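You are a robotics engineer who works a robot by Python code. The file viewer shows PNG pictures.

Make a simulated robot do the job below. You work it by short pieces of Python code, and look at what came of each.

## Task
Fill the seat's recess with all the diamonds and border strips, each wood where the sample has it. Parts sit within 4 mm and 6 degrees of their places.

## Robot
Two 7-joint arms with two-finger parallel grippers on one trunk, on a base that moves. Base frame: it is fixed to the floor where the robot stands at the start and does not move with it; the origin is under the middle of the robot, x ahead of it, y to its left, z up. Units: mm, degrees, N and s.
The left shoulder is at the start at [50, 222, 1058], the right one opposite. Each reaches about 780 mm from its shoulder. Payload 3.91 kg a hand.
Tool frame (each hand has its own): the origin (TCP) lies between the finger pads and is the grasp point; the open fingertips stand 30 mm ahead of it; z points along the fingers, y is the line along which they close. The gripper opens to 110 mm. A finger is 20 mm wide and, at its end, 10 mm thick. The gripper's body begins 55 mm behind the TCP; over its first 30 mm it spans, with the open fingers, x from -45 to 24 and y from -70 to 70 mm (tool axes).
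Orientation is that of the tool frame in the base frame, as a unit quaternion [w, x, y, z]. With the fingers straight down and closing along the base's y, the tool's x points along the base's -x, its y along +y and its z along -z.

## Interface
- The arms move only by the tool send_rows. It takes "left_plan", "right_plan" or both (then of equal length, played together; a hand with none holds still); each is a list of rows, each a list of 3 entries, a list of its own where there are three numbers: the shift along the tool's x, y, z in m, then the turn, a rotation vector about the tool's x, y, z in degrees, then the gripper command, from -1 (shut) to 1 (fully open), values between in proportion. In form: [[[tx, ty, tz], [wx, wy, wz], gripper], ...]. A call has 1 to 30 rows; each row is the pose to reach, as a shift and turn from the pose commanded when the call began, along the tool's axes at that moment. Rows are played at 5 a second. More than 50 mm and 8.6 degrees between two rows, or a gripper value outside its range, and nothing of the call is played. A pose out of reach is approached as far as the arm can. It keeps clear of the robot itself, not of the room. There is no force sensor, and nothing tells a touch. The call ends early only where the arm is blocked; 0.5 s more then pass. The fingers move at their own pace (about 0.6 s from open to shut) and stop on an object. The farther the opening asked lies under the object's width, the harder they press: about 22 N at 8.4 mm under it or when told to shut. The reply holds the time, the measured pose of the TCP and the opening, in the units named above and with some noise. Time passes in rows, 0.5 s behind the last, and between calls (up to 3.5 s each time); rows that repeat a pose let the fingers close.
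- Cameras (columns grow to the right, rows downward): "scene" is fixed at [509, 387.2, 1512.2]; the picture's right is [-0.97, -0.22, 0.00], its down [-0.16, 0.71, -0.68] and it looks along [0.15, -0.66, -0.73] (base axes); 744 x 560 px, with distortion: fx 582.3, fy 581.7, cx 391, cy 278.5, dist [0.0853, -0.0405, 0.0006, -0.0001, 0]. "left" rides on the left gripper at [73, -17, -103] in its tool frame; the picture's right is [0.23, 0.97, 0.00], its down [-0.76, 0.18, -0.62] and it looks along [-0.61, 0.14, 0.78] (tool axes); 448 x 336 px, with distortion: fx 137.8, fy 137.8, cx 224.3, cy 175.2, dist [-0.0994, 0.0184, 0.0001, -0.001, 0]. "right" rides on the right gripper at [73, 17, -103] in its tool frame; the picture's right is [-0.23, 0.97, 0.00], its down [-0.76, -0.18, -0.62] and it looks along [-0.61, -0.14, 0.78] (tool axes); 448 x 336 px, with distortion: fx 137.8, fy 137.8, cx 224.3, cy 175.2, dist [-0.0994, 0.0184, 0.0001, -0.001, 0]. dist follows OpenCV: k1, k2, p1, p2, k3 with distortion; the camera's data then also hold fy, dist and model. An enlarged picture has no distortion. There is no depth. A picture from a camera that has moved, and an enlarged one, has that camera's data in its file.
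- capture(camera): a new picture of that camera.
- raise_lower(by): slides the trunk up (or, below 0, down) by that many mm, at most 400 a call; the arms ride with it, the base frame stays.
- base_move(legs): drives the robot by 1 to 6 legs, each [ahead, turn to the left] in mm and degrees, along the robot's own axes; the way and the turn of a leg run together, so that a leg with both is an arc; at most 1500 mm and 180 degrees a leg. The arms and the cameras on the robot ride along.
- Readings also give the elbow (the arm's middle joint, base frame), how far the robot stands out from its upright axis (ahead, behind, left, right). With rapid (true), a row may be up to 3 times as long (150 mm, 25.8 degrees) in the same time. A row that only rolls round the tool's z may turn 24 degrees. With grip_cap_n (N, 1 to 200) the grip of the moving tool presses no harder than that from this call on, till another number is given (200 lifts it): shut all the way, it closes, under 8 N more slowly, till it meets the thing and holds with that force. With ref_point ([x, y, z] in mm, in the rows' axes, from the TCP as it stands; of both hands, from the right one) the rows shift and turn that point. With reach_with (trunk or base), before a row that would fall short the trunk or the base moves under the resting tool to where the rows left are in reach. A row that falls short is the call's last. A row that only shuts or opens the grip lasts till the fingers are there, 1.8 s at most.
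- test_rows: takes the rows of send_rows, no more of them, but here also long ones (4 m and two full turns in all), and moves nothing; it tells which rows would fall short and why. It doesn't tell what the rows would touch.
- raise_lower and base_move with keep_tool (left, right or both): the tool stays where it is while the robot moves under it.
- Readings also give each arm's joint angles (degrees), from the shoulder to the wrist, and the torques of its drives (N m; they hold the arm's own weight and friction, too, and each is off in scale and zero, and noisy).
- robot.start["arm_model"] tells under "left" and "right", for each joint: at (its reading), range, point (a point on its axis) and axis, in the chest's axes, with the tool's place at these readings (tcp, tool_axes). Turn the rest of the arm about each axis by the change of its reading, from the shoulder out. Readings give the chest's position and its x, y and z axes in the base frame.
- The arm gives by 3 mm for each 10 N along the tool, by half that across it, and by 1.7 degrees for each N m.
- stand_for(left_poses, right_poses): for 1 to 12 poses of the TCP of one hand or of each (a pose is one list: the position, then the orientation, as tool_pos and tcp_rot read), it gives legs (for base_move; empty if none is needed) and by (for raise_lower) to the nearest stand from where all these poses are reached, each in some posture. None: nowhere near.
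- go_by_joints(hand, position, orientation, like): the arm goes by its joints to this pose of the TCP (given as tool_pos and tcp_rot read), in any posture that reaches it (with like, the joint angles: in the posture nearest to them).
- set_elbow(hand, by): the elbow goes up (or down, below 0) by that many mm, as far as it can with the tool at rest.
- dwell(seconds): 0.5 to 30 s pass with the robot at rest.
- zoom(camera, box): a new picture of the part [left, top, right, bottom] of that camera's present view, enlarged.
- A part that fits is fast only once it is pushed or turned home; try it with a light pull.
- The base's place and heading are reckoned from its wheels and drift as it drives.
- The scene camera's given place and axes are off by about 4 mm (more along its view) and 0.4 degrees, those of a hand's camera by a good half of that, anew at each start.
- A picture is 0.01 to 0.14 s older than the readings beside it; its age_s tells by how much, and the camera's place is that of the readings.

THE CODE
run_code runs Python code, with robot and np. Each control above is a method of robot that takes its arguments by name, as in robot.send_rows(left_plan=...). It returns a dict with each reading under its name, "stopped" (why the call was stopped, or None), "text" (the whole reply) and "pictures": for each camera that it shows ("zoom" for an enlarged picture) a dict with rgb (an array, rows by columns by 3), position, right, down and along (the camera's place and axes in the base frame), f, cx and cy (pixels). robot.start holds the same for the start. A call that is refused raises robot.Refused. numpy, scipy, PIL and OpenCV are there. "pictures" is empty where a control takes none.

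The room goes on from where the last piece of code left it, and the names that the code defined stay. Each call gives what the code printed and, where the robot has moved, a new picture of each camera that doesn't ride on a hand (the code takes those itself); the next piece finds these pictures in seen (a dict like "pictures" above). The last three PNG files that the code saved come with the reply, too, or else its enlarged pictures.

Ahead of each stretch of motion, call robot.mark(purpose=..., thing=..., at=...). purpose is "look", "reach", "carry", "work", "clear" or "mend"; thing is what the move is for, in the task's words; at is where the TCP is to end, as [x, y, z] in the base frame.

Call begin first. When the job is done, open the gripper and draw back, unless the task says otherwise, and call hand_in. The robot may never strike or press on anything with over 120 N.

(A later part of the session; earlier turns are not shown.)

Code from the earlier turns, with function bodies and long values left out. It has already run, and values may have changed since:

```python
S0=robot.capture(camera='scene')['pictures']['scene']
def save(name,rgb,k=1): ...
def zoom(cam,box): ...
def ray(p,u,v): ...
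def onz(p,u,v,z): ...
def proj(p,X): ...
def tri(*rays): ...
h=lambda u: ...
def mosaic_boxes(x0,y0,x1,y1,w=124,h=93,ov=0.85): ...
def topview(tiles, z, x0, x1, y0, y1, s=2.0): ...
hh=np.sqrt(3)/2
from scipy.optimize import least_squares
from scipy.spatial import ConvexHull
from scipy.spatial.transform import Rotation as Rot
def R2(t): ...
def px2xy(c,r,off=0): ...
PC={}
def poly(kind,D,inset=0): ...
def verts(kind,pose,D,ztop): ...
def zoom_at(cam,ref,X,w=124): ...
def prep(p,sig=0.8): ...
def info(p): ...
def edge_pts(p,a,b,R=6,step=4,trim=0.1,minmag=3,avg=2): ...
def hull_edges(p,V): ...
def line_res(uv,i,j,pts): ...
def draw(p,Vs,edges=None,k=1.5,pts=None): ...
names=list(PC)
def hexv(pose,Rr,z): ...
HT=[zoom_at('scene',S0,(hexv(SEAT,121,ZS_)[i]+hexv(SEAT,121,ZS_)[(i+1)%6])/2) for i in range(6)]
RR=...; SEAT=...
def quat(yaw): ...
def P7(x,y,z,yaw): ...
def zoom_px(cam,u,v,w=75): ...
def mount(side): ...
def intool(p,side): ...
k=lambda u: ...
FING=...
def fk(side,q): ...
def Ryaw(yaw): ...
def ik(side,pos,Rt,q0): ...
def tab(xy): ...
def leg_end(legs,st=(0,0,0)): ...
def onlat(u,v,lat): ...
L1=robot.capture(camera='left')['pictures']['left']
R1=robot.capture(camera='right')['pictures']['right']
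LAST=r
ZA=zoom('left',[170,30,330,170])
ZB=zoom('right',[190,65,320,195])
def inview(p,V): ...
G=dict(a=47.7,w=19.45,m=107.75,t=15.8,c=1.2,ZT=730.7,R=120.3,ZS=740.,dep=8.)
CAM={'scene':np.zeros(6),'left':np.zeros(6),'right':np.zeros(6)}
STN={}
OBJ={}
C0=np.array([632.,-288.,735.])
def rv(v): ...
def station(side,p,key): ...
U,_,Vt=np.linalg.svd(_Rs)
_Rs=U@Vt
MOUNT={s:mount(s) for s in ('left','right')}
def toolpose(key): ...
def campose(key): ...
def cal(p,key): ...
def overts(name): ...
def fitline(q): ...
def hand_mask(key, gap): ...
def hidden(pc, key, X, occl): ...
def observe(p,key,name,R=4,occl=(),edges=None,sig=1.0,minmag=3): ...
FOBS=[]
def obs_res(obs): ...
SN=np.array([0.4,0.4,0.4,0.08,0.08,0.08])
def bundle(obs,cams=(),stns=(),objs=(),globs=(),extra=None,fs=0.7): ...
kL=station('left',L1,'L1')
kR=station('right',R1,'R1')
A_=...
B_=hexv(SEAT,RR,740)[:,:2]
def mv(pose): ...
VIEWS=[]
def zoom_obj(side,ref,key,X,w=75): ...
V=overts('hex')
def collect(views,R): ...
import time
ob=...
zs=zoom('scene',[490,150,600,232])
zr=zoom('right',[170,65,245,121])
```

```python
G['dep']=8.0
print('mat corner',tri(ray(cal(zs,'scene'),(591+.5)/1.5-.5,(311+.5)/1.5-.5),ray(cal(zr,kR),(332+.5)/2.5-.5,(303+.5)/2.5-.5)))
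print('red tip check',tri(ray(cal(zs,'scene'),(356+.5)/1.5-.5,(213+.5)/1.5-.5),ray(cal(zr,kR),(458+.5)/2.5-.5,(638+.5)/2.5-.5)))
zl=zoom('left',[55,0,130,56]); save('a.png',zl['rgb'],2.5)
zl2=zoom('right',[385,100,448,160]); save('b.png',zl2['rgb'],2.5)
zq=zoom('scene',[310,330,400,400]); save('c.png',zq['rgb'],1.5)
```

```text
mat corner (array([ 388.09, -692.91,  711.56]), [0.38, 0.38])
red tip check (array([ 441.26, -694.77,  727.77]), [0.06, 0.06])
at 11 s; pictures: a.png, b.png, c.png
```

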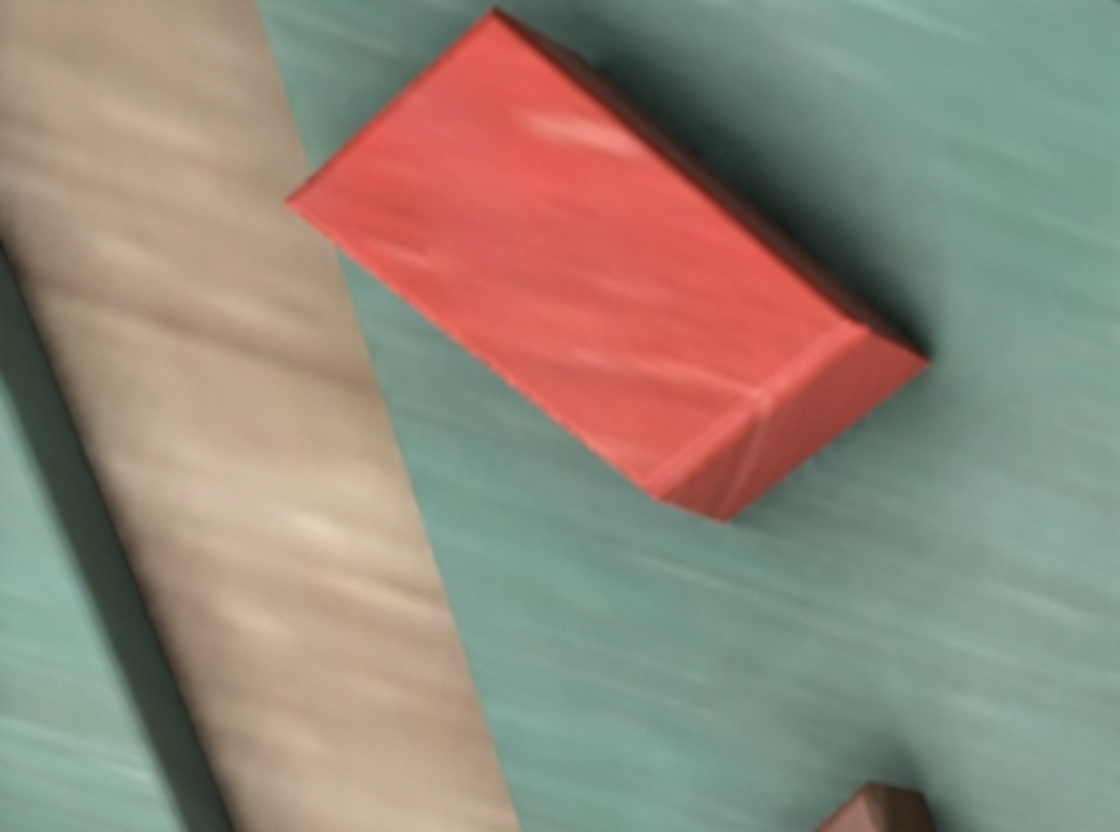

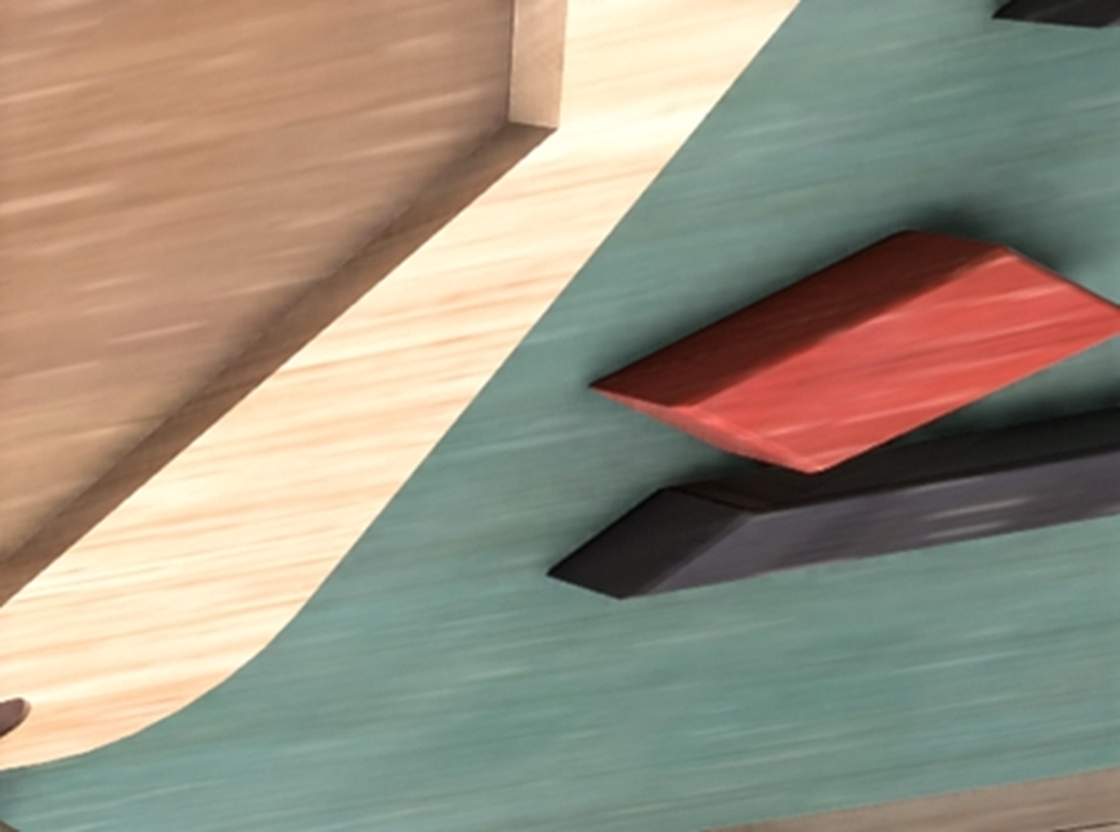

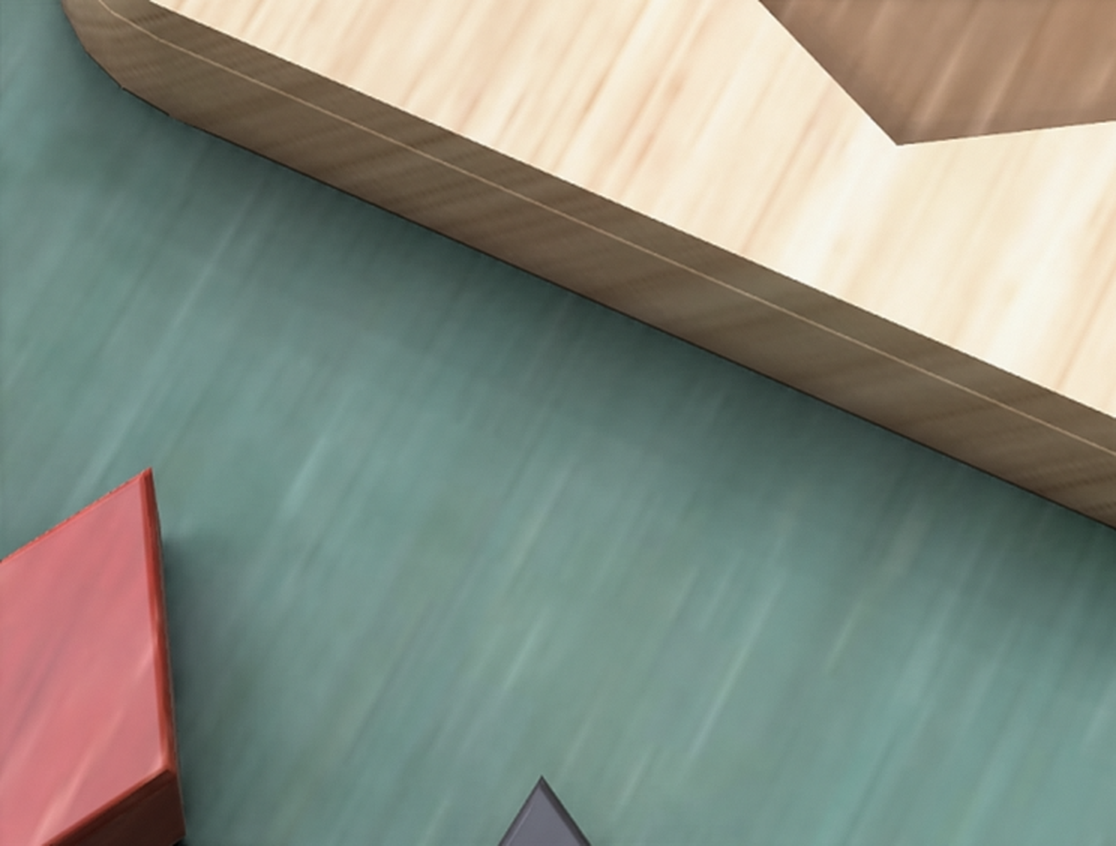

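```python
G['cb']=1.35
ZAc=cal(ZA,kL)
SEATPOLY=np.array([onz(ZAc,(u+.5)/2.5-.5,(v+.5)/2.5-.5,G['ZS'])[:2] for u,v in [(287,190),(272,670),(285,700),(330,722),(620,789),(655,788),(700,752),(950,385),(959,330),(935,292),(390,94),(345,100),(305,135)]])
def tab(xy): h_=OBJ['hex']['pose']; return R2(-h_[2])@(np.array(xy[:2])-h_[:2])
def untab(vw): h_=OBJ['hex']['pose']; return R2(h_[2])@np.array(vw)+h_[:2]
print(np.array([tab(p) for p in SEATPOLY]).round(0).tolist())
def pdist(A,B):
    # signed gap of two convex polygons (best separating edge normal; below 0: overlap)
    best=-1e9
    for P,Q in ((A,B),(B,A)):
        eq=ConvexHull(P).equations; best=max(best,(Q@eq[:,:2].T+eq[:,2]).min(0).max())
    return best
def opoly(n): o=OBJ[n]; return poly(o['kind'],G)@R2(o['pose'][2]).T+o['pose'][:2]
def fingers2d(xy,yaw,gap,th=12):
    return [np.array([(x,s*(gap/2+y)) for x in (-10,10) for y in (0,th)])@R2(yaw).T+xy for s in (-1,1)]
def grasp_clear(n,yaw,gap):
    out=[]
    for F in fingers2d(OBJ[n]['pose'][:2],yaw,gap):
        out.append((pdist(F,SEATPOLY),'seat'))
        out+=[(pdist(F,opoly(m)),m) for m in names if m!=n and OBJ[m]['where']=='mat']
    d,m=min(out); return round(float(d),1),m
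for n in names:
    th=OBJ[n]['pose'][2]
    ys=[th-90] if n[0]=='s' else [th+30,th-30]
    print(n,tab(OBJ[n]['pose']).round(0),[(round(float(y%180-180),1),grasp_clear(n,y,33 if n[0]=='s' else 54)) for y in ys])
# --- motion ---
def q2R(q): return Rot.from_quat([q[1],q[2],q[3],q[0]]).as_matrix()
def yaw_of(Rt,near):
    y=np.degrees(np.arctan2(-Rt[1,0],-Rt[0,0])); return y+360*np.round((near-y)/360)
def tilt_of(Rt): return np.degrees(Rt[:2,2])
CUR={}
for side,key in (('left',kL),('right',kR)):
    pt,Rt=toolpose(key); CUR[side]=dict(p=pt,R=Rt,yaw=yaw_of(Rt,-9),gap=110.)
def gcmd(gap): return float(np.clip(gap/55-1,-1,1))
def rows_of(side,path):
    c=CUR[side]; rows=[]; n=len(path)
    E=Rot.from_matrix(c['R']@Ryaw(c['yaw']).T).as_rotvec()   # present tilt, taken out along the way
    for i,(p,yaw,gap) in enumerate(path):
        Rt=Rot.from_rotvec(E*(1-min(1,(i+1)/min(n,3)))).as_matrix()@Ryaw(yaw)
        w=np.degrees(Rot.from_matrix(c['R'].T@Rt).as_rotvec())
        rows.append([[float(v) for v in c['R'].T@(np.array(p)-c['p'])/1000],[float(v) for v in w],gcmd(gap)])
    return rows
def trap(t,a=0.28):
    t=np.clip(t,0,1); v=1/(1-a)
    return np.where(t<a,v*t*t/(2*a),np.where(t>1-a,1-v*(1-t)**2/(2*a),v*(t-a/2)))
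def sstep(t): t=np.clip(t,0,1); return t*t*(3-2*t)
def travel(p0,y0,p1,y1,g0,g1,zc,n_up=3,n_dn=3,nmin=0,vmax=44,wmax=8.2,ov=1):
    # rise to zc, go across while turning, come down; the three overlap by ov rows
    p0=np.array(p0,float);p1=np.array(p1,float)
    N=int(np.ceil(max(np.linalg.norm((p1-p0)[:2])/vmax,abs(y1-y0)/wmax,2)/(1-0.25))); N=max(N,nmin-(max(n_up-ov,0)+max(n_dn-ov,0)))
    a=max(n_up-ov,0); T=a+N+max(n_dn-ov,0); out=[]
    for i in range(1,T+1):
        s=float(trap((i-a)/N,0.25)); z=zc
        if n_up: z+=(p0[2]-zc)*(1-sstep(i/(n_up+1)))
        if n_dn: z+=(p1[2]-zc)*sstep((i-(T-n_dn-1))/(n_dn+1))
        out.append((np.r_[p0[:2]+(p1-p0)[:2]*s,z],y0+(y1-y0)*s,g0+(g1-g0)*float(sstep((i-a)/max(N*0.7,1)))))
    return out
def glide(p0,y0,p1,y1,g0,g1,N):
    # from high up: across and down at once, ending straight down
    p0=np.array(p0,float);p1=np.array(p1,float); out=[]
    for i in range(1,N+1):
        s=float(trap(i/(N-1.5),0.15)); sz=float(trap(i/N,0.3))
        out.append((np.r_[p0[:2]+(p1-p0)[:2]*s,p0[2]+(p1[2]-p0[2])*sz],y0+(y1-y0)*s,g0+(g1-g0)*s))
    return out
def steps(side,path):
    P=np.array([CUR[side]['p']]+[q[0] for q in path]); Y=np.array([CUR[side]['yaw']]+[q[1] for q in path])
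    return len(path),np.linalg.norm(np.diff(P,axis=0),axis=1).max().round(1),np.abs(np.diff(Y)).max().round(1)
pl=glide(CUR['left']['p'],CUR['left']['yaw'],np.r_[OBJ['s2']['pose'][:2],782],OBJ['s2']['pose'][2]-90,110,33,28)
pr=glide(CUR['right']['p'],CUR['right']['yaw'],np.r_[OBJ['s6']['pose'][:2],790],OBJ['s6']['pose'][2]-90,110,33,28)
print(steps('left',pl),steps('right',pr))
r=robot.test_rows(left_plan=rows_of('left',pl),right_plan=rows_of('right',pr)); print(r['text'])
print([ (round(q[0][1]),round(q[0][2])) for q in pl])
```

```text
[[-100.0, -156.0], [109.0, -135.0], [126.0, -125.0], [134.0, -95.0], [136.0, 101.0], [129.0, 123.0], [97.0, 139.0], [-109.0, 155.0], [-127.0, 144.0], [-136.0, 124.0], [-136.0, -121.0], [-131.0, -138.0], [-117.0, -151.0]]
brownA [ 69. 366.] [(-67.5, (19.4, 's2')), (-127.5, (10.5, 's1'))]
redA [ 74. 240.] [(-69.4, (-7.6, 's1')), (-129.4, (0.0, 's1'))]
redB [-120.  285.] [(-89.8, (17.7, 's3')), (-149.8, (26.1, 's3'))]
creamA [177.  86.] [(-62.1, (4.2, 'seat')), (-122.1, (1.1, 'seat'))]
creamB [ 170. -305.] [(-72.0, (16.3, 's6')), (-132.0, (0.6, 's6'))]
creamC [ 170. -394.] [(-159.2, (13.2, 'creamB')), (-39.2, (14.7, 'creamB'))]
brownB [  77. -394.] [(-65.0, (20.7, 'creamC')), (-125.0, (12.0, 'creamC'))]
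redC [  -9. -202.] [(-4.8, (15.5, 'seat')), (-64.8, (26.8, 'seat'))]
creamD [ -54. -297.] [(-170.2, (29.1, 'brownC')), (-50.2, (36.4, 'brownC'))]
brownC [ -21. -382.] [(-0.5, (31.1, 'creamD')), (-60.5, (30.3, 'redD'))]
brownD [-111. -216.] [(-68.1, (32.1, 'redC')), (-128.1, (38.3, 'creamD'))]
redD [-111. -394.] [(-64.3, (17.5, 'brownC')), (-124.3, (29.7, 'brownC'))]
s1 [115. 282.] [(-99.7, (6.2, 'redA'))]
s2 [  2. 282.] [(-104.6, (15.2, 's3'))]
s3 [-55. 322.] [(-97.2, (20.3, 's2'))]
s4 [174. -93.] [(-106.9, (10.0, 'seat'))]
s5 [ 153. -195.] [(-7.5, (16.3, 's4'))]
s6 [  74. -284.] [(-11.6, (38.7, 'redC'))]
(28, np.float64(20.7), np.float64(4.2)) (28, np.float64(13.3), np.float64(8.1))
right hand would fall short: row 25, 26, 27, 28 (row 25: joint 1, 7 at its end (1 is at the shoulder); short by 4.0 mm and 147.0 degrees; another posture of the arm reaches the last pose; with reach_with the robot looks for a place from which the rows are in reach)
[(-362, 1037), (-356, 1034), (-346, 1031), (-332, 1025), (-316, 1018), (-301, 1010), (-285, 1000), (-269, 988), (-253, 975), (-237, 962), (-222, 949), (-206, 936), (-190, 923), (-174, 910), (-158, 897), (-143, 884), (-127, 871), (-111, 858), (-95, 845), (-79, 832), (-63, 820), (-48, 810), (-32, 801), (-20, 794), (-12, 789), (-8, 785), (-8, 783), (-8, 782)]
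at 11 s; pictures: scene
```

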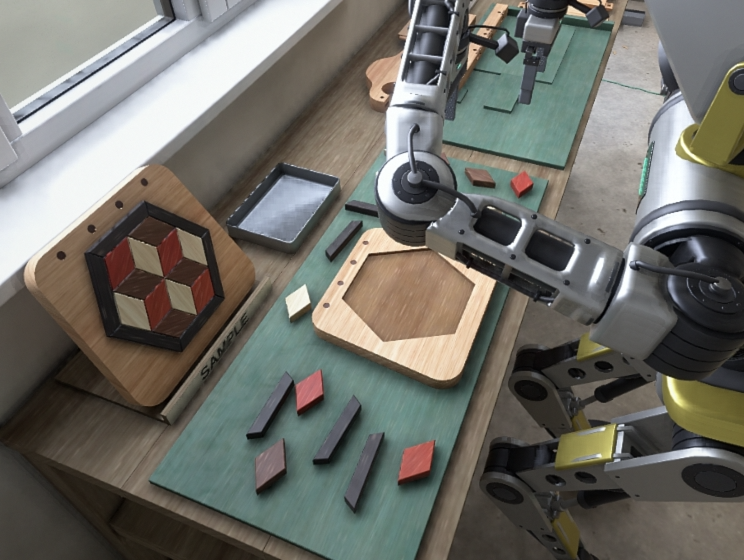

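```python
def rows_of(side,path):
    c=CUR[side]; rows=[]; n=len(path); prev=np.zeros(3)
    E=Rot.from_matrix(c['R']@Ryaw(c['yaw']).T).as_rotvec()
    for i,(p,yaw,gap) in enumerate(path):
        Rt=Rot.from_rotvec(E*(1-min(1,(i+1)/min(n,3)))).as_matrix()@Ryaw(yaw)
        w=np.degrees(Rot.from_matrix(c['R'].T@Rt).as_rotvec()); a=np.linalg.norm(w)
        if a>90 and np.linalg.norm(w*(1-360/a)-prev)<np.linalg.norm(w-prev): w=w*(1-360/a)
        prev=w
        rows.append([[float(v) for v in c['R'].T@(np.array(p)-c['p'])/1000],[float(v) for v in w],gcmd(gap)])
    return rows
def strip_place(k,gapw=0.0,along=0.0):
    # k: 0 far,1 far-left,2 near-left,3 near,4 near-right,5 far-right ; along: counter-clockwise
    h_=OBJ['hex']['pose']; th=h_[2]+60*k; rr=G['R']*hh-G['w']/2-gapw
    return np.r_[h_[:2]+R2(th)@[rr,along],th]
def test(side,seq):
    r=robot.test_rows(**{side+'_plan':rows_of(side,[(np.r_[p[:2],z],y,50) for p,z,y in seq])}); print(side,r['text'])
o=lambda n:OBJ[n]['pose']
test('right',[(o('s6'),790,-11.6),(o('s6'),752,-11.6),(o('s6'),815,-11.6),(strip_place(4),815,-40),(strip_place(4),770,-40),(o('s5'),800,-7.5),(o('s5'),752,-7.5),(o('s5'),815,-7.5),(strip_place(5),815,-160),(strip_place(5),770,-160),(o('s4'),800,-107),(o('s4'),752,-107),(o('s4'),815,-107),(strip_place(3),815,-100),(strip_place(3),770,-100)])
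test('left',[(o('s2'),790,-104.6),(o('s2'),752,-104.6),(strip_place(1),815,-40),(strip_place(1),770,-40),(o('s1'),800,-100),(o('s1'),752,-100),(strip_place(0),815,-100),(strip_place(0),770,-100),(o('s3'),800,-97),(o('s3'),752,-97),(strip_place(2),815,-160),(strip_place(2),770,-160),(o('creamA'),800,-62),(o('creamA'),752,-62),(o('brownA'),800,-62),(o('brownA'),752,-62)])
test('right',[(o('creamC'),800,-39),(o('creamC'),752,-39),(o('creamB'),800,-72),(o('creamB'),752,-72),(o('redD'),800,-64),(o('redD'),752,-64),(o('brownD'),800,-68),(o('brownD'),752,-68)])
```

```text
right right hand would fall short: row 2, 4, 5, 6, 7, 8, 9, 10, 11, 12, 13, 14, 15 (row 2: joint 1, 2 at its end (1 is at the shoulder); short by 18.0 mm and 0.0 degrees; another posture of the arm reaches the last pose; with reach_with the robot looks for a place from which the rows are in reach)
left every row is in reach
right right hand would fall short: row 1, 2, 3, 4, 5 (row 1: joint 1, 2 at its end (1 is at the shoulder); short by 36.0 mm and 3.0 degrees; another posture of the arm reaches the last pose; with reach_with the robot looks for a place from which the rows are in reach)
at 11 s; pictures: scene
```

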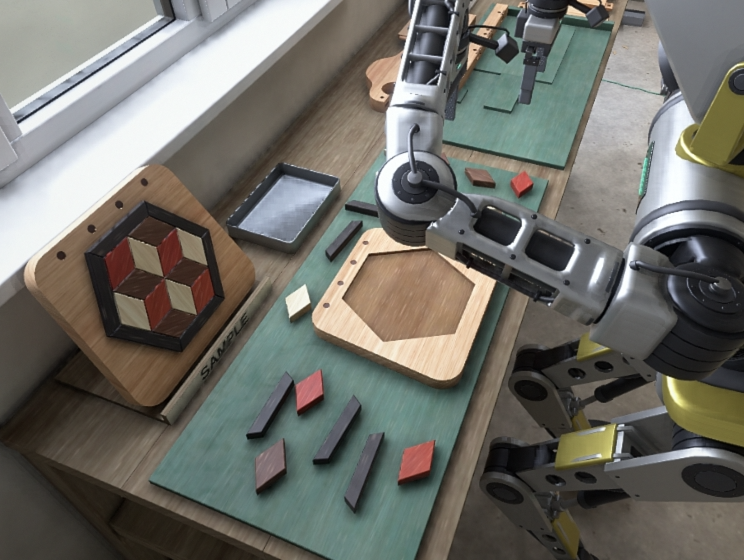

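```python
CH=np.array([214.8,-243.,1058.3]); HD=-9.25
def to_chest(p,yaw): return np.r_[R2(-HD)@(np.array(p[:2])-CH[:2]),p[2]-CH[2]],Ryaw(yaw-HD)
q0=np.array(LAST['right_joint angles'])
for seed in ([40,45,-30,85,-120,95,-150],[45,55,-45,85,-110,90,-155],[35,30,-15,85,-130,95,-150]):
    pos,Rt=to_chest(np.r_[o('s6')[:2],835],-11.6)
    q,e=ik('right',pos,Rt,np.array(seed,float)); print(q.round(0),e,fk('right',q)[2][3].round(0))
    for t in np.linspace(0,1,6):
        p,Rm,pts=fk('right',q0+(q-q0)*t); print('   ',(p+[0,0,1058]).round(0),np.degrees(np.arccos(-Rm[2,2])).round(0),(pts[3]+[0,0,1058]).round(0))
```

```text
[  51.   38.  -38.   93. -121.  114. -143.] 2.7614642863054836e-05 [ 247. -397. -140.]
    [ 309. -348.  989.] 0.0 [  69. -506. 1149.]
    [ 332. -389.  958.] 5.0 [  66. -519. 1079.]
    [ 360. -401.  913.] 8.0 [  89. -514. 1011.]
    [ 396. -379.  869.] 9.0 [ 132. -491.  958.]
    [ 438. -329.  839.] 6.0 [ 188. -451.  925.]
    [ 478. -261.  835.] 0.0 [ 247. -397.  918.]
[  58.   44.  -49.   93. -113.  107. -140.] 3.416241939215909e-05 [ 248. -417. -110.]
    [ 309. -348.  989.] 0.0 [  69. -506. 1149.]
    [ 331. -386.  957.] 6.0 [  65. -519. 1084.]
    [ 358. -394.  912.] 9.0 [  87. -516. 1022.]
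    [ 395. -370.  869.] 10.0 [ 130. -497.  974.]
    [ 437. -321.  840.] 8.0 [ 188. -463.  948.]
    [ 478. -261.  835.] 0.0 [ 248. -417.  948.]
[  50.   37.  -36.   93. -123.  115. -144.] 6.754992647201925e-05 [ 247. -393. -145.]
    [ 309. -348.  989.] 0.0 [  69. -506. 1149.]
    [ 332. -390.  959.] 5.0 [  67. -519. 1078.]
    [ 360. -402.  913.] 8.0 [  89. -514. 1009.]
    [ 396. -381.  868.] 8.0 [ 132. -490.  954.]
    [ 438. -330.  839.] 6.0 [ 188. -448.  921.]
    [ 478. -261.  835.] 0.0 [ 247. -393.  913.]
at 11 s; pictures: none, as the robot has not moved
```

```python
LOG=[]
def run(plans,**kw):
    args={s+'_plan':rows_of(s,p) for s,p in plans.items()}
    t=robot.test_rows(**args)['text']
    if 'every row is in reach' not in t: raise RuntimeError(t)
    r=robot.send_rows(**args,**kw)
    for s,p in plans.items():
        CUR[s]=dict(p=np.array(p[-1][0],float),R=Ryaw(p[-1][1]),yaw=p[-1][1],gap=p[-1][2])
        Rt=q2R(r[s+'_tcp_rot'])
        print(s,'t',r['time_s'],'aim',CUR[s]['p'],round(p[-1][1],2),'read-aim',np.array(r[s+'_tool_pos'])-CUR[s]['p'],round(yaw_of(Rt,p[-1][1])-p[-1][1],2),'tilt',tilt_of(Rt),'gap',r[s+'_finger_gap'],'q',r[s+'_joint angles'],'chest',r['chest position'])
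    if r['stopped']: print('STOPPED',r['stopped'],r['text'])
    LOG.append(r); return r
def mark(purpose,thing,p): robot.mark(purpose=purpose,thing=thing,at=[round(float(v),1) for v in p])
pl=glide(CUR['left']['p'],CUR['left']['yaw'],np.r_[o('s2')[:2],780],o('s2')[2]-90,110,33,17)
print(steps('left',pl))
mark('reach','border strip',np.r_[o('s2')[:2],752.5])
r=run({'left':pl})
L2=robot.capture(camera='left')['pictures']['left']; k2=station('left',L2,'L2')
pt,Rt=toolpose(k2); print(pt-CUR['left']['p'],yaw_of(Rt,-100)-CUR['left']['yaw'],tilt_of(Rt))
z=zoom('left',[150,80,300,200])
save('a.png',draw(cal(z,k2),[overts(n) for n in names if inview(z,overts(n))],k=2.5)); save('b.png',L2['rgb'],2.5)
```

```text
(17, np.float64(35.1), np.float64(7.2))
left t 14.5 aim [672.05  -7.9  780.  ] -104.56 read-aim [-0.85 -0.   -2.5 ] -0.39 tilt [-0.16  0.02] gap 32.9 q [77.2, 64.2, -92.3, 106.1, 80.8, -78.4, -52.7] chest [213.1, -242.4, 1063.0]
[ 0.35 -2.05 -1.41] -0.3052002417154398 [ 0.   -0.07]
at 15 s; pictures: scene, a.png, b.png
```

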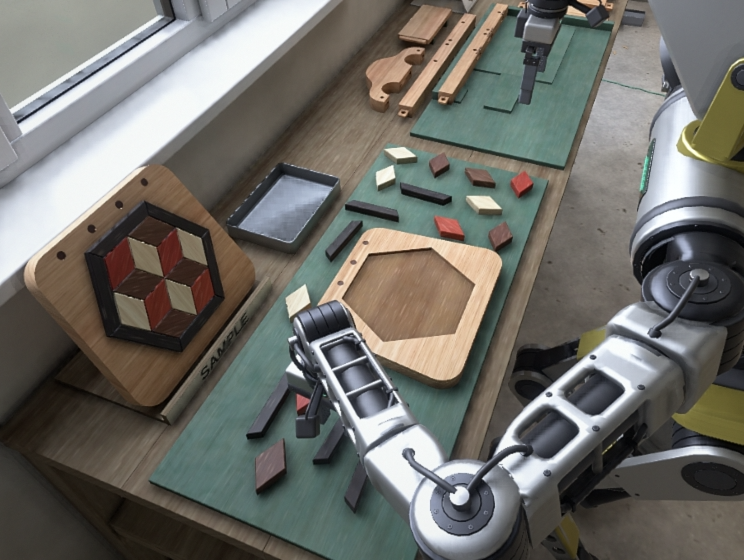

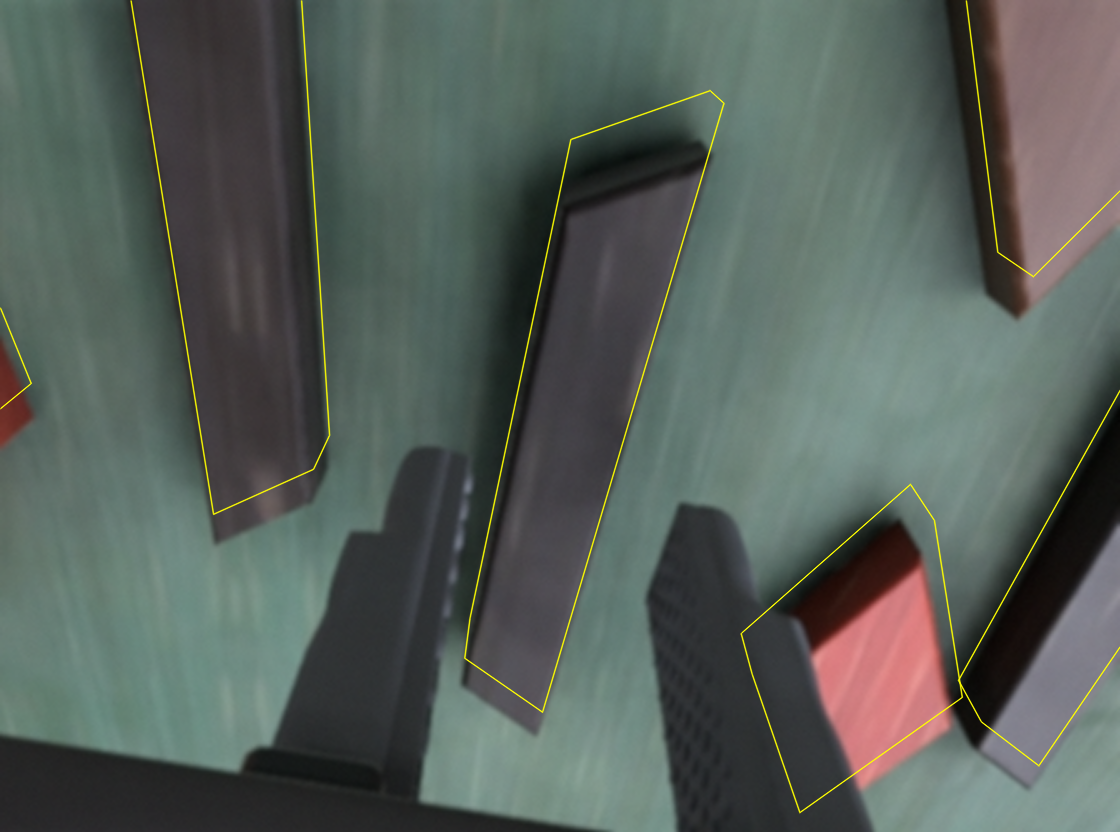

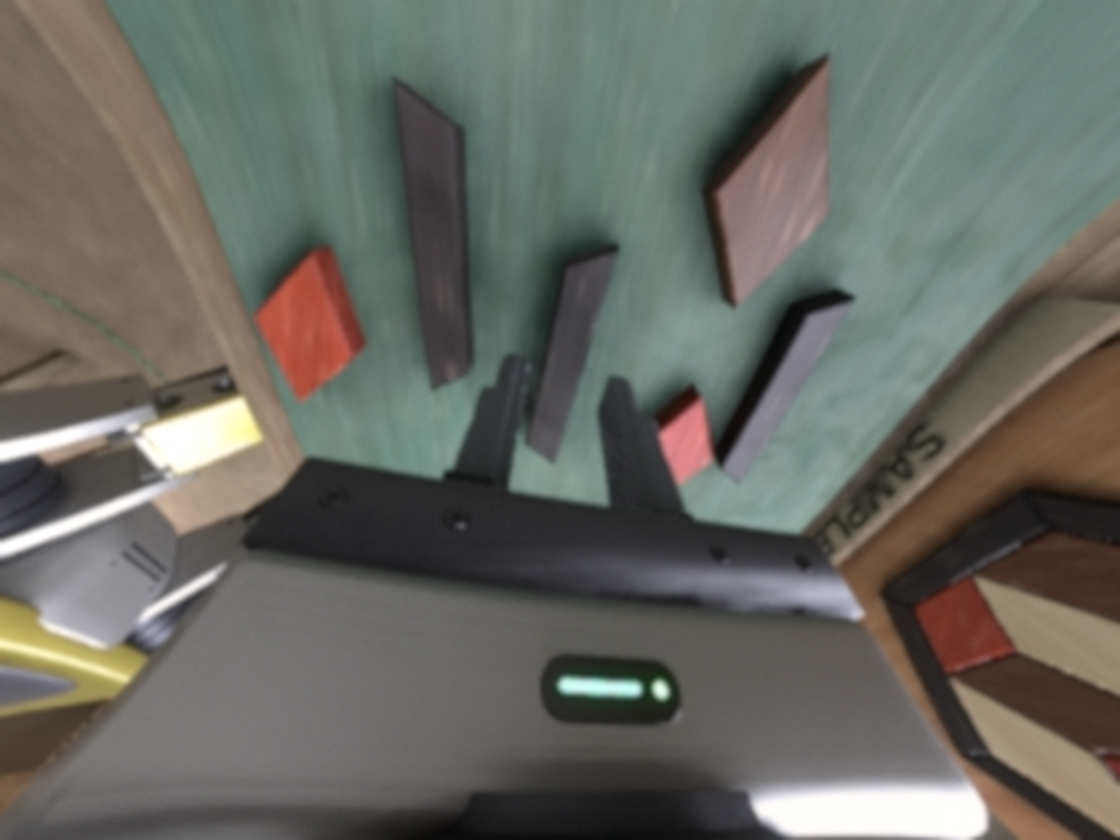

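```python
def fit_station(key,views,Rs=(20,8,4,3),loose=(10,10,10,1,1,1),objs=(),verbose=True):
    global SN
    old=SN; SN=np.array(loose,float)
    for R in Rs:
        ob=collect(views,R); s,sd=bundle(ob,stns=(key,),objs=objs,fs=3 if R>6 else 0.7)
    SN=old
    if verbose: print(key,'n',STN[key]['n'],'sd',sd[:6],'edges',len(ob),'med',np.median(np.abs(obs_res(ob))).round(2))
    return ob
STN[k2]['n'][:3]=[1,8,0]
V2=[(z,k2,['s2','s3','brownA','redA','s1'],33)]
for n in ['s2','s3','brownA','redB','s1','redA']:
    V2.append((zoom_obj('left',L2,k2,np.r_[o(n)[:2],725],w=130 if n in('s2','s3','brownA') else 90),k2,[n],33))
ob=fit_station(k2,V2)
save('a.png',draw(cal(z,k2),[overts(n) for n in names if inview(z,overts(n))],k=2.5))
R2_=robot.capture(camera='right')['pictures']['right']; k3=station('right',R2_,'R2')
V3=[(zoom_obj('right',R2_,k3,np.r_[o(n)[:2],725]),k3,[n],110) for n in ['redD','brownD','creamD','brownC','redC','brownB','s6','creamC','creamB','creamA']]
V=overts('hex')
V3+=[(zoom_obj('right',R2_,k3,(V[i]+V[(i+1)%6])/2),k3,['hex'],110) for i in range(6)]
ob=fit_station(k3,V3)
print(toolpose(k3)[0],toolpose(kR)[0],STN[k3]['pt'],STN[kR]['pt'],yaw_of(toolpose(k3)[1],0),yaw_of(toolpose(kR)[1],0))
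print(r['text'])
```

```text
L2 n [ 1.24  5.72 -1.75  0.39  0.1   0.06] sd [0.08 0.09 0.06 0.07 0.05 0.02] edges 39 med 0.21
R2 n [ 0.27 -0.13 -0.28  0.02 -0.03 -0.07] sd [0.18 0.13 0.22 0.02 0.04 0.01] edges 60 med 0.18
[ 463.64 -635.67  990.03] [ 463.72 -635.67  989.99] [ 463.37 -635.53  990.31] [ 463.38 -635.53  990.32] -9.313649761925316 -9.306622616428623
time_s: 14.5
left_tool_pos: [671.2, -7.9, 777.5]
left_tcp_rot: [-0.001, 0.793, 0.609, -0.001]
left_finger_gap: 32.9
left_joint angles: [77.2, 64.2, -92.3, 106.1, 80.8, -78.4, -52.7]
left_joint torques: [8.91, 2.7, 6.14, -0.01, 0.14, -0.15, 0.05]
left_elbow: [481.8, 200.8, 1029.9]
right_tool_pos: [463.6, -636.5, 989.3]
right_tcp_rot: [0.0, 0.081, 0.997, 0.001]
right_finger_gap: 110.0
right_joint angles: [0.1, 106.1, 16.5, 124.0, -67.4, 94.1, -142.8]
right_joint torques: [5.09, 9.3, 4.69, -2.65, 0.06, 0.02, 0.01]
right_elbow: [203.0, -755.6, 1152.0]
left joints allow a turn about the tool's z of: [120.0, -220.0]
trunk travel left (down, up): [-300.0, 182.0]
robot x, y, heading: [215.2, -243.3, -9.1]
stands out: [471.0, 293.0, 545.0, 577.0]
chest position: [213.1, -242.4, 1063.0]
chest axes: [[0.9869, -0.1614, 0.0], [0.1614, 0.9869, 0.0], [0.0, 0.0, 1.0]]
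at 15 s; pictures: a.png
```

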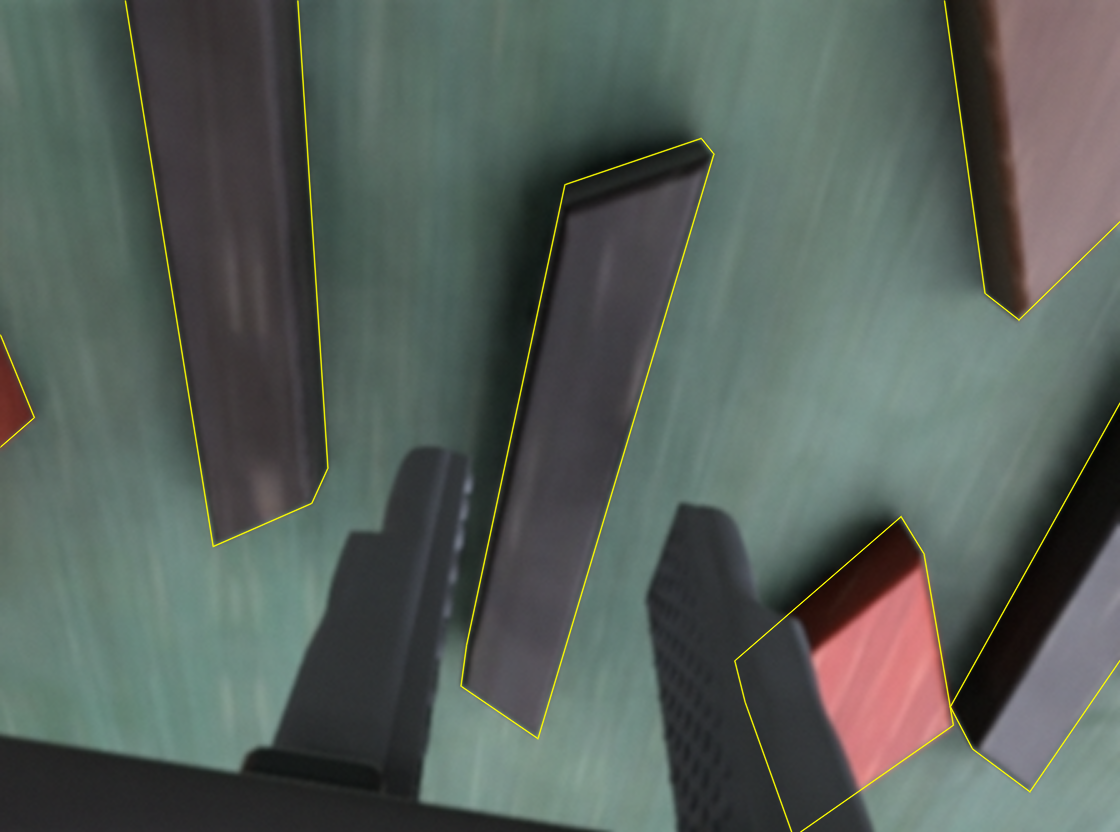

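```python
OBS=collect(VIEWS,3)+collect(V2,3)
import copy
bak=copy.deepcopy((CAM,G,{q:OBJ[q]['pose'] for q in OBJ},{q:STN[q]['n'] for q in STN}))
for sn in ([0.4]*3+[0.08]*3,[2.5]*3+[0.25]*3):
    SN=np.array(sn)
    s,sd=bundle(OBS,cams=('scene','left','right'),stns=(kL,kR,k2),objs=names+['hex'],globs=('a','w','m','t','ZT','R','ZS'))
    print('cost',round(s.cost,1),np.median(np.abs(obs_res(OBS))).round(2))
    print(CAM,{q:round(v,2) for q,v in G.items()}); print([STN[q]['n'] for q in (kL,kR,k2)],o('hex'),o('s2'))
    print(toolpose(k2)[0]-np.r_[o('s2')[:2],G['ZT']],yaw_of(toolpose(k2)[1],-100)-o('s2')[2],tilt_of(toolpose(k2)[1]))
for r_,side in ((robot.start,'left'),(robot.start,'right'),(LAST,'left'),(LAST,'right'),(r,'left'),(r,'right')):
    p,Rm,_=fk(side,np.array(r_[side+'_joint angles'])); A=np.array(r_['chest axes']).T
    print(side,A@p+r_['chest position']-np.array(r_[side+'_tool_pos']),tilt_of(A@Rm))
```

```text
cost 201.5 0.2
{'scene': array([-10.75,  -5.82,  -6.28,   0.14,   0.12,  -1.01]), 'left': array([-1.1 , -1.15,  4.36,  0.21, -0.05, -0.14]), 'right': array([-0.8 ,  0.3 , -0.45,  0.18, -0.14,  0.03])} {'a': 47.19, 'w': 19.25, 'm': 106.63, 't': 15.68, 'c': 1.2, 'ZT': 732.69, 'R': 118.91, 'ZS': 741.54, 'dep': 8.0, 'cb': 1.35}
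[array([-0.55, -1.07,  0.09,  0.03, -0.11, -0.06]), array([ 0.63,  0.49, -0.22,  0.06, -0.04, -0.09]), array([-0.08,  0.58,  0.16,  0.13,  0.05,  0.03])] [ 620.28 -287.39  -10.  ] [670.81 -12.52 -14.64]
[ 1.51  3.15 46.07] -90.20105842409653 [-0.05  0.06]
cost 185.9 0.18
{'scene': array([-10.68,  -4.62,  -5.17,   0.15,   0.11,  -0.93]), 'left': array([-1.31, -1.21,  4.47,  0.19, -0.01, -0.19]), 'right': array([-0.83,  0.09, -0.64,  0.16, -0.09, -0.07])} {'a': 47.26, 'w': 19.28, 'm': 106.81, 't': 15.7, 'c': 1.2, 'ZT': 732.55, 'R': 119.1, 'ZS': 741.37, 'dep': 8.0, 'cb': 1.35}
[array([-0.86, -1.31,  0.63,  0.02, -0.2 , -0.02]), array([ 1.06,  0.  , -0.13,  0.03, -0.09, -0.11]), array([-0.12,  1.31,  0.41,  0.21,  0.09,  0.07])] [ 620.52 -287.33   -9.92] [670.77 -11.92 -14.57]
[ 1.51  3.28 46.46] -90.23303529685224 [-0.08  0.14]
left [-0.65  0.06 -0.14] [0.06 0.05]
right [0.2  0.29 0.79] [0.04 0.03]
left [ 0.22 -0.47  0.16] [0.02 0.03]
right [-0.49  0.34  0.6 ] [-0.   -0.04]
left [-1.97 -1.16  0.56] [-0.14 -0.02]
right [-1.86  0.78  0.31] [0.06 0.02]
at 15 s; pictures: none, as the robot has not moved
```

```python
SN=np.array([0.7]*3+[0.1]*3)
tgt=np.r_[o('s6')[:2],820.]; yw=float(o('s6')[2]+90)
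pos,Rt=to_chest(tgt,yw); q,e=ik('right',pos,Rt,np.array([62,48,-58,93,-105,100,-142.])); print(q.round(0),e)
mark('reach','border strip',np.r_[o('s6')[:2],755.5])
r=robot.go_by_joints(hand='right',position=[float(v) for v in tgt],orientation=[float(v) for v in quat(yw)],like=[float(v) for v in q]); print(r['text'])
CUR['right']=dict(p=tgt,R=Ryaw(yw),yaw=yw,gap=110.)
R3=robot.capture(camera='right')['pictures']['right']; k4=station('right',R3,'R3')
print(STN[k4]['pt']-tgt)
z=zoom('right',[120,20,330,180])
save('a.png',draw(cal(z,k4),[overts(n) for n in names if inview(z,overts(n))],k=2.5)); save('b.png',R3['rgb'],2.5)
```

```text
[  62.   47.  -59.   93. -108.  100. -138.] 6.2233410945224495e-06
time_s: 17.3
left_tool_pos: [671.3, -8.0, 777.9]
left_tcp_rot: [0.0, 0.792, 0.61, 0.0]
left_finger_gap: 32.9
left_joint angles: [77.4, 64.3, -92.3, 106.2, 81.0, -78.6, -52.6]
left_joint torques: [8.94, 2.36, 6.22, -0.23, 0.16, -0.08, 0.04]
left_elbow: [481.8, 200.8, 1029.9]
right_tool_pos: [644.3, -578.0, 819.7]
right_tcp_rot: [-0.001, 0.1, 0.995, -0.002]
right_finger_gap: 110.0
right_joint angles: [62.2, 46.8, -60.1, 92.8, -108.5, 99.6, -138.2]
right_joint torques: [11.87, 2.72, 5.64, 2.17, 0.23, -0.12, 0.02]
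right_elbow: [389.7, -704.6, 968.1]
trunk travel left (down, up): [-305.0, 178.0]
robot x, y, heading: [215.2, -243.3, -9.1]
stands out: [526.0, 293.0, 545.0, 500.0]
chest position: [214.6, -243.1, 1060.7]
chest axes: [[0.9869, -0.1614, 0.0], [0.1614, 0.9869, 0.0001], [-0.0001, 0.0, 1.0]]
[-0.1  -0.27  0.33]
at 17 s; pictures: scene, a.png, b.png
```

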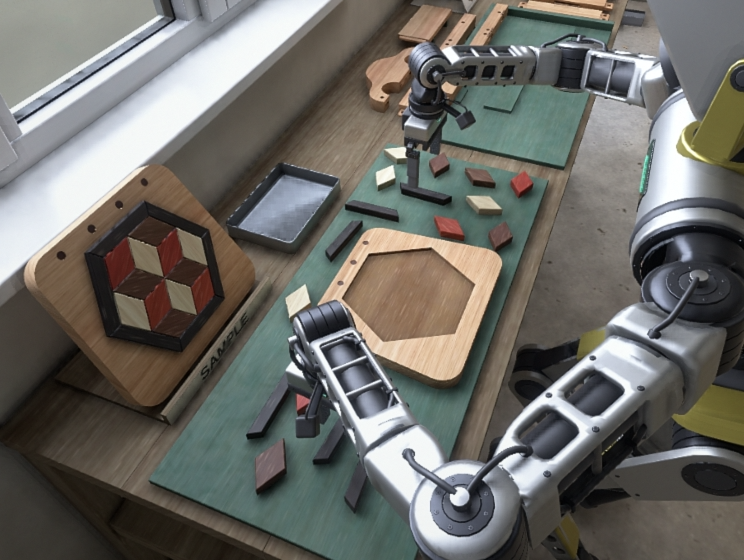

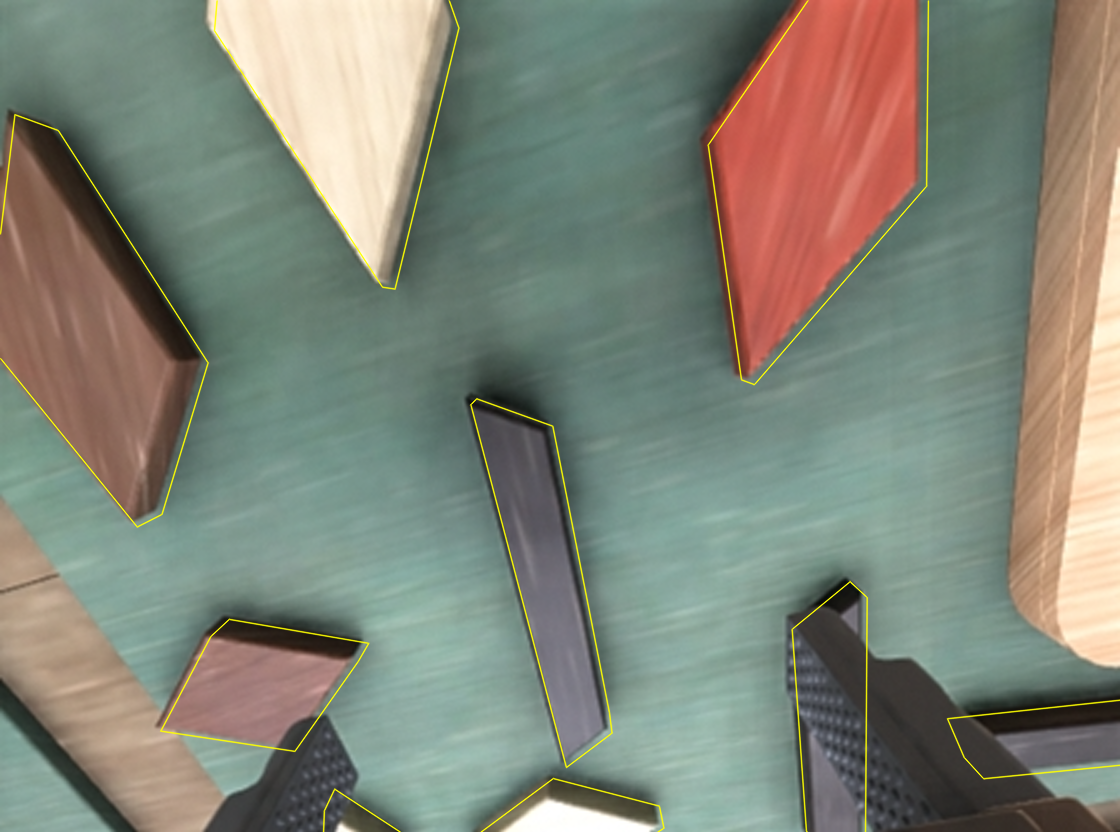

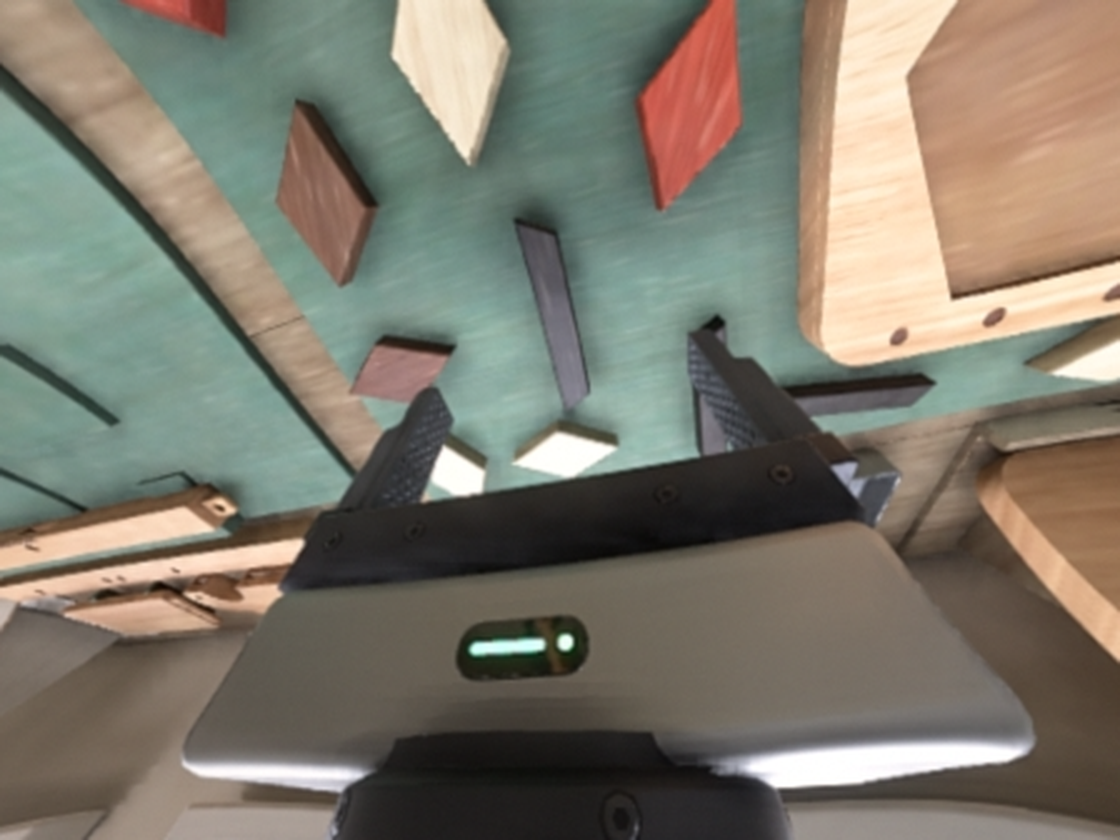

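```python
V4=[(z,k4,['s6','redC','brownC','creamD','brownB'],110)]
for n in ['s6','redC','brownC','creamD','brownB','creamB','s4']:
    V4.append((zoom_obj('right',R3,k4,np.r_[o(n)[:2],728],w=110 if n in('s6','redC','creamD','brownC') else 80),k4,[n],110))
V=overts('hex')
for X in (V[4],V[5]): V4.append((zoom_obj('right',R3,k4,X,w=100),k4,['hex'],110))
ob4=fit_station(k4,V4,Rs=(10,5,3))
OBS=collect(VIEWS,3)+collect(V2,3)+ob4
def full(stns,objs,globs=('a','w','m','t','ZT','R','ZS')):
    s,sd=bundle(OBS,cams=('scene','left','right'),stns=stns,objs=objs,globs=globs)
    print('cost',round(s.cost,1),len(OBS),np.median(np.abs(obs_res(OBS))).round(2),'sd',sd[-len(globs):])
    print(CAM,{q:round(v,2) for q,v in G.items()}); print({q:STN[q]['n'] for q in stns},o('hex'))
full((kL,kR,k2,k4),names+['hex'])
for key,n in ((k2,'s2'),(k4,'s6')):
    print(toolpose(key)[0]-np.r_[o(n)[:2],G['ZT']],yaw_of(toolpose(key)[1],-100)-o(n)[2],tilt_of(toolpose(key)[1]))
```

```text
R3 n [ 1.86  0.65  0.78  0.17  0.14 -0.02] sd [0.09 0.08 0.05 0.03 0.04 0.01] edges 54 med 0.25
cost 221.1 370 0.18 sd [0.06 0.06 0.14 0.07 0.5  0.14 0.49]
{'scene': array([-11.05,  -5.51,  -6.07,   0.15,   0.11,  -1.  ]), 'left': array([-1.18, -1.15,  4.45,  0.21, -0.05, -0.15]), 'right': array([-0.98,  0.1 , -0.68,  0.12, -0.04, -0.01])} {'a': 47.24, 'w': 19.25, 'm': 106.77, 't': 15.65, 'c': 1.2, 'ZT': 732.31, 'R': 119.0, 'ZS': 741.15, 'dep': 8.0, 'cb': 1.35}
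{'L1': array([-1.03, -1.45,  0.05,  0.04, -0.13, -0.06]), 'R1': array([ 0.4 ,  0.17, -0.47, -0.02, -0.11, -0.12]), 'L2': array([-0.31,  0.7 ,  0.03,  0.15,  0.05,  0.03]), 'R3': array([ 0.94,  0.58,  0.47,  0.1 ,  0.07, -0.01])} [ 620.06 -287.62  -10.  ]
[ 1.49  3.28 46.32] -90.21597504595789 [-0.05  0.07]
[ 1.73  0.41 88.49] 90.20209204319761 [-0.21 -0.07]
at 17 s; pictures: 164_zoom.png, 165_zoom.png, 166_zoom.png
```

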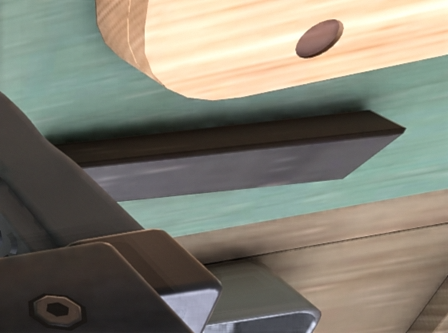

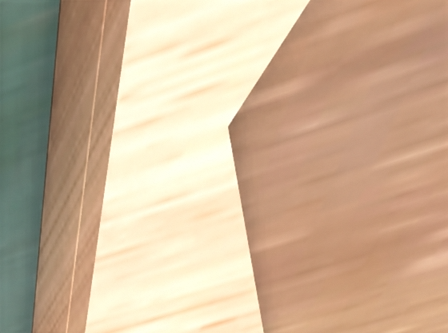

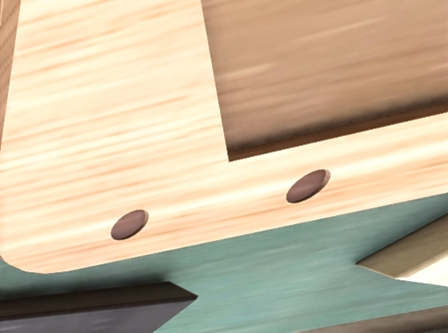

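```python
ZAc=cal(ZA,kL)
SEATPOLY=np.array([onz(ZAc,(u+.5)/2.5-.5,(v+.5)/2.5-.5,G['ZS'])[:2] for u,v in [(287,190),(272,670),(285,700),(330,722),(620,789),(655,788),(700,752),(950,385),(959,330),(935,292),(390,94),(345,100),(305,135)]])
def adopt(side,key):
    pt,Rt=toolpose(key); c=CUR[side]; y=yaw_of(Rt,c['yaw'])
    print(side,'seen-aim',pt-c['p'],round(y-c['yaw'],2),'tilt',tilt_of(Rt))
    CUR[side]=dict(p=pt,R=Rt,yaw=y,gap=c['gap'])
def line(side,p1,y1,n,g1=None,lead=1.0):
    c=CUR[side]; g1=c['gap'] if g1 is None else g1; out=[]
    for i in range(1,n+1):
        s=float(sstep(i/n)); sx=float(sstep(min(1,i/n/lead)))
        out.append((np.r_[c['p'][:2]+(np.array(p1[:2])-c['p'][:2])*sx,c['p'][2]+(p1[2]-c['p'][2])*s],c['yaw']+(y1-c['yaw'])*sx,c['gap']+(g1-c['gap'])*sx))
    return out
adopt('left',k2)
g=np.r_[o('s2')[:2],G['ZT']+23]
mark('reach','border strip',g)
r=run({'left':line('left',g,o('s2')[2]-90,3,lead=0.6)})
NST=[10]
def look(side,pts,w=110):
    ref=robot.capture(camera=side)['pictures'][side]; NST[0]+=1; key=station(side,ref,side[0]+str(NST[0])); STN[key]['ref']=ref
    zs_=[]
    for X in pts:
        ww=w if len(X)==3 else X[3]
        z=zoom_obj(side,ref,key,np.array(X[:3],float),w=ww)
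        if z is not None: zs_.append(z)
    return key,zs_
def near_mat(xy,rad): return [n for n in names if OBJ[n]['where']=='mat' and np.linalg.norm(o(n)[:2]-xy[:2])<rad]
ns=near_mat(g,140)
key,zs_=look('left',[np.r_[o(n)[:2],728] for n in ns],w=130)
VW=[(z,key,ns,33) for z in zs_]
ob=fit_station(key,VW,Rs=(12,5,3),loose=(2,2,2,.3,.3,.3)); adopt('left',key)
z=zoom('left',[150,80,300,200]); save('a.png',draw(cal(z,key),[overts(n) for n in names if inview(z,overts(n))],k=2.5))
OBS+=ob; KEYS=[kL,kR,k2,k4,key]
```

```text
left seen-aim [ 0.05 -1.35 -1.37] -0.28 tilt [-0.05  0.07]
left t 18.4 aim [670.61 -12.53 755.31] -104.62 read-aim [-0.41 -1.17  0.99] 0.24 tilt [-0.09 -0.07] gap 32.9 q [74.9, 62.8, -93.1, 104.8, 79.0, -75.9, -51.5] chest [214.6, -243.0, 1060.7]
l11 n [-0.47 -0.1   1.42  0.05 -0.08  0.02] sd [0.05 0.05 0.06 0.06 0.04 0.02] edges 52 med 0.24
left seen-aim [ 1.09 -0.51  1.6 ] 0.42 tilt [-0.03  0.06]
at 18 s; pictures: scene, a.png
```

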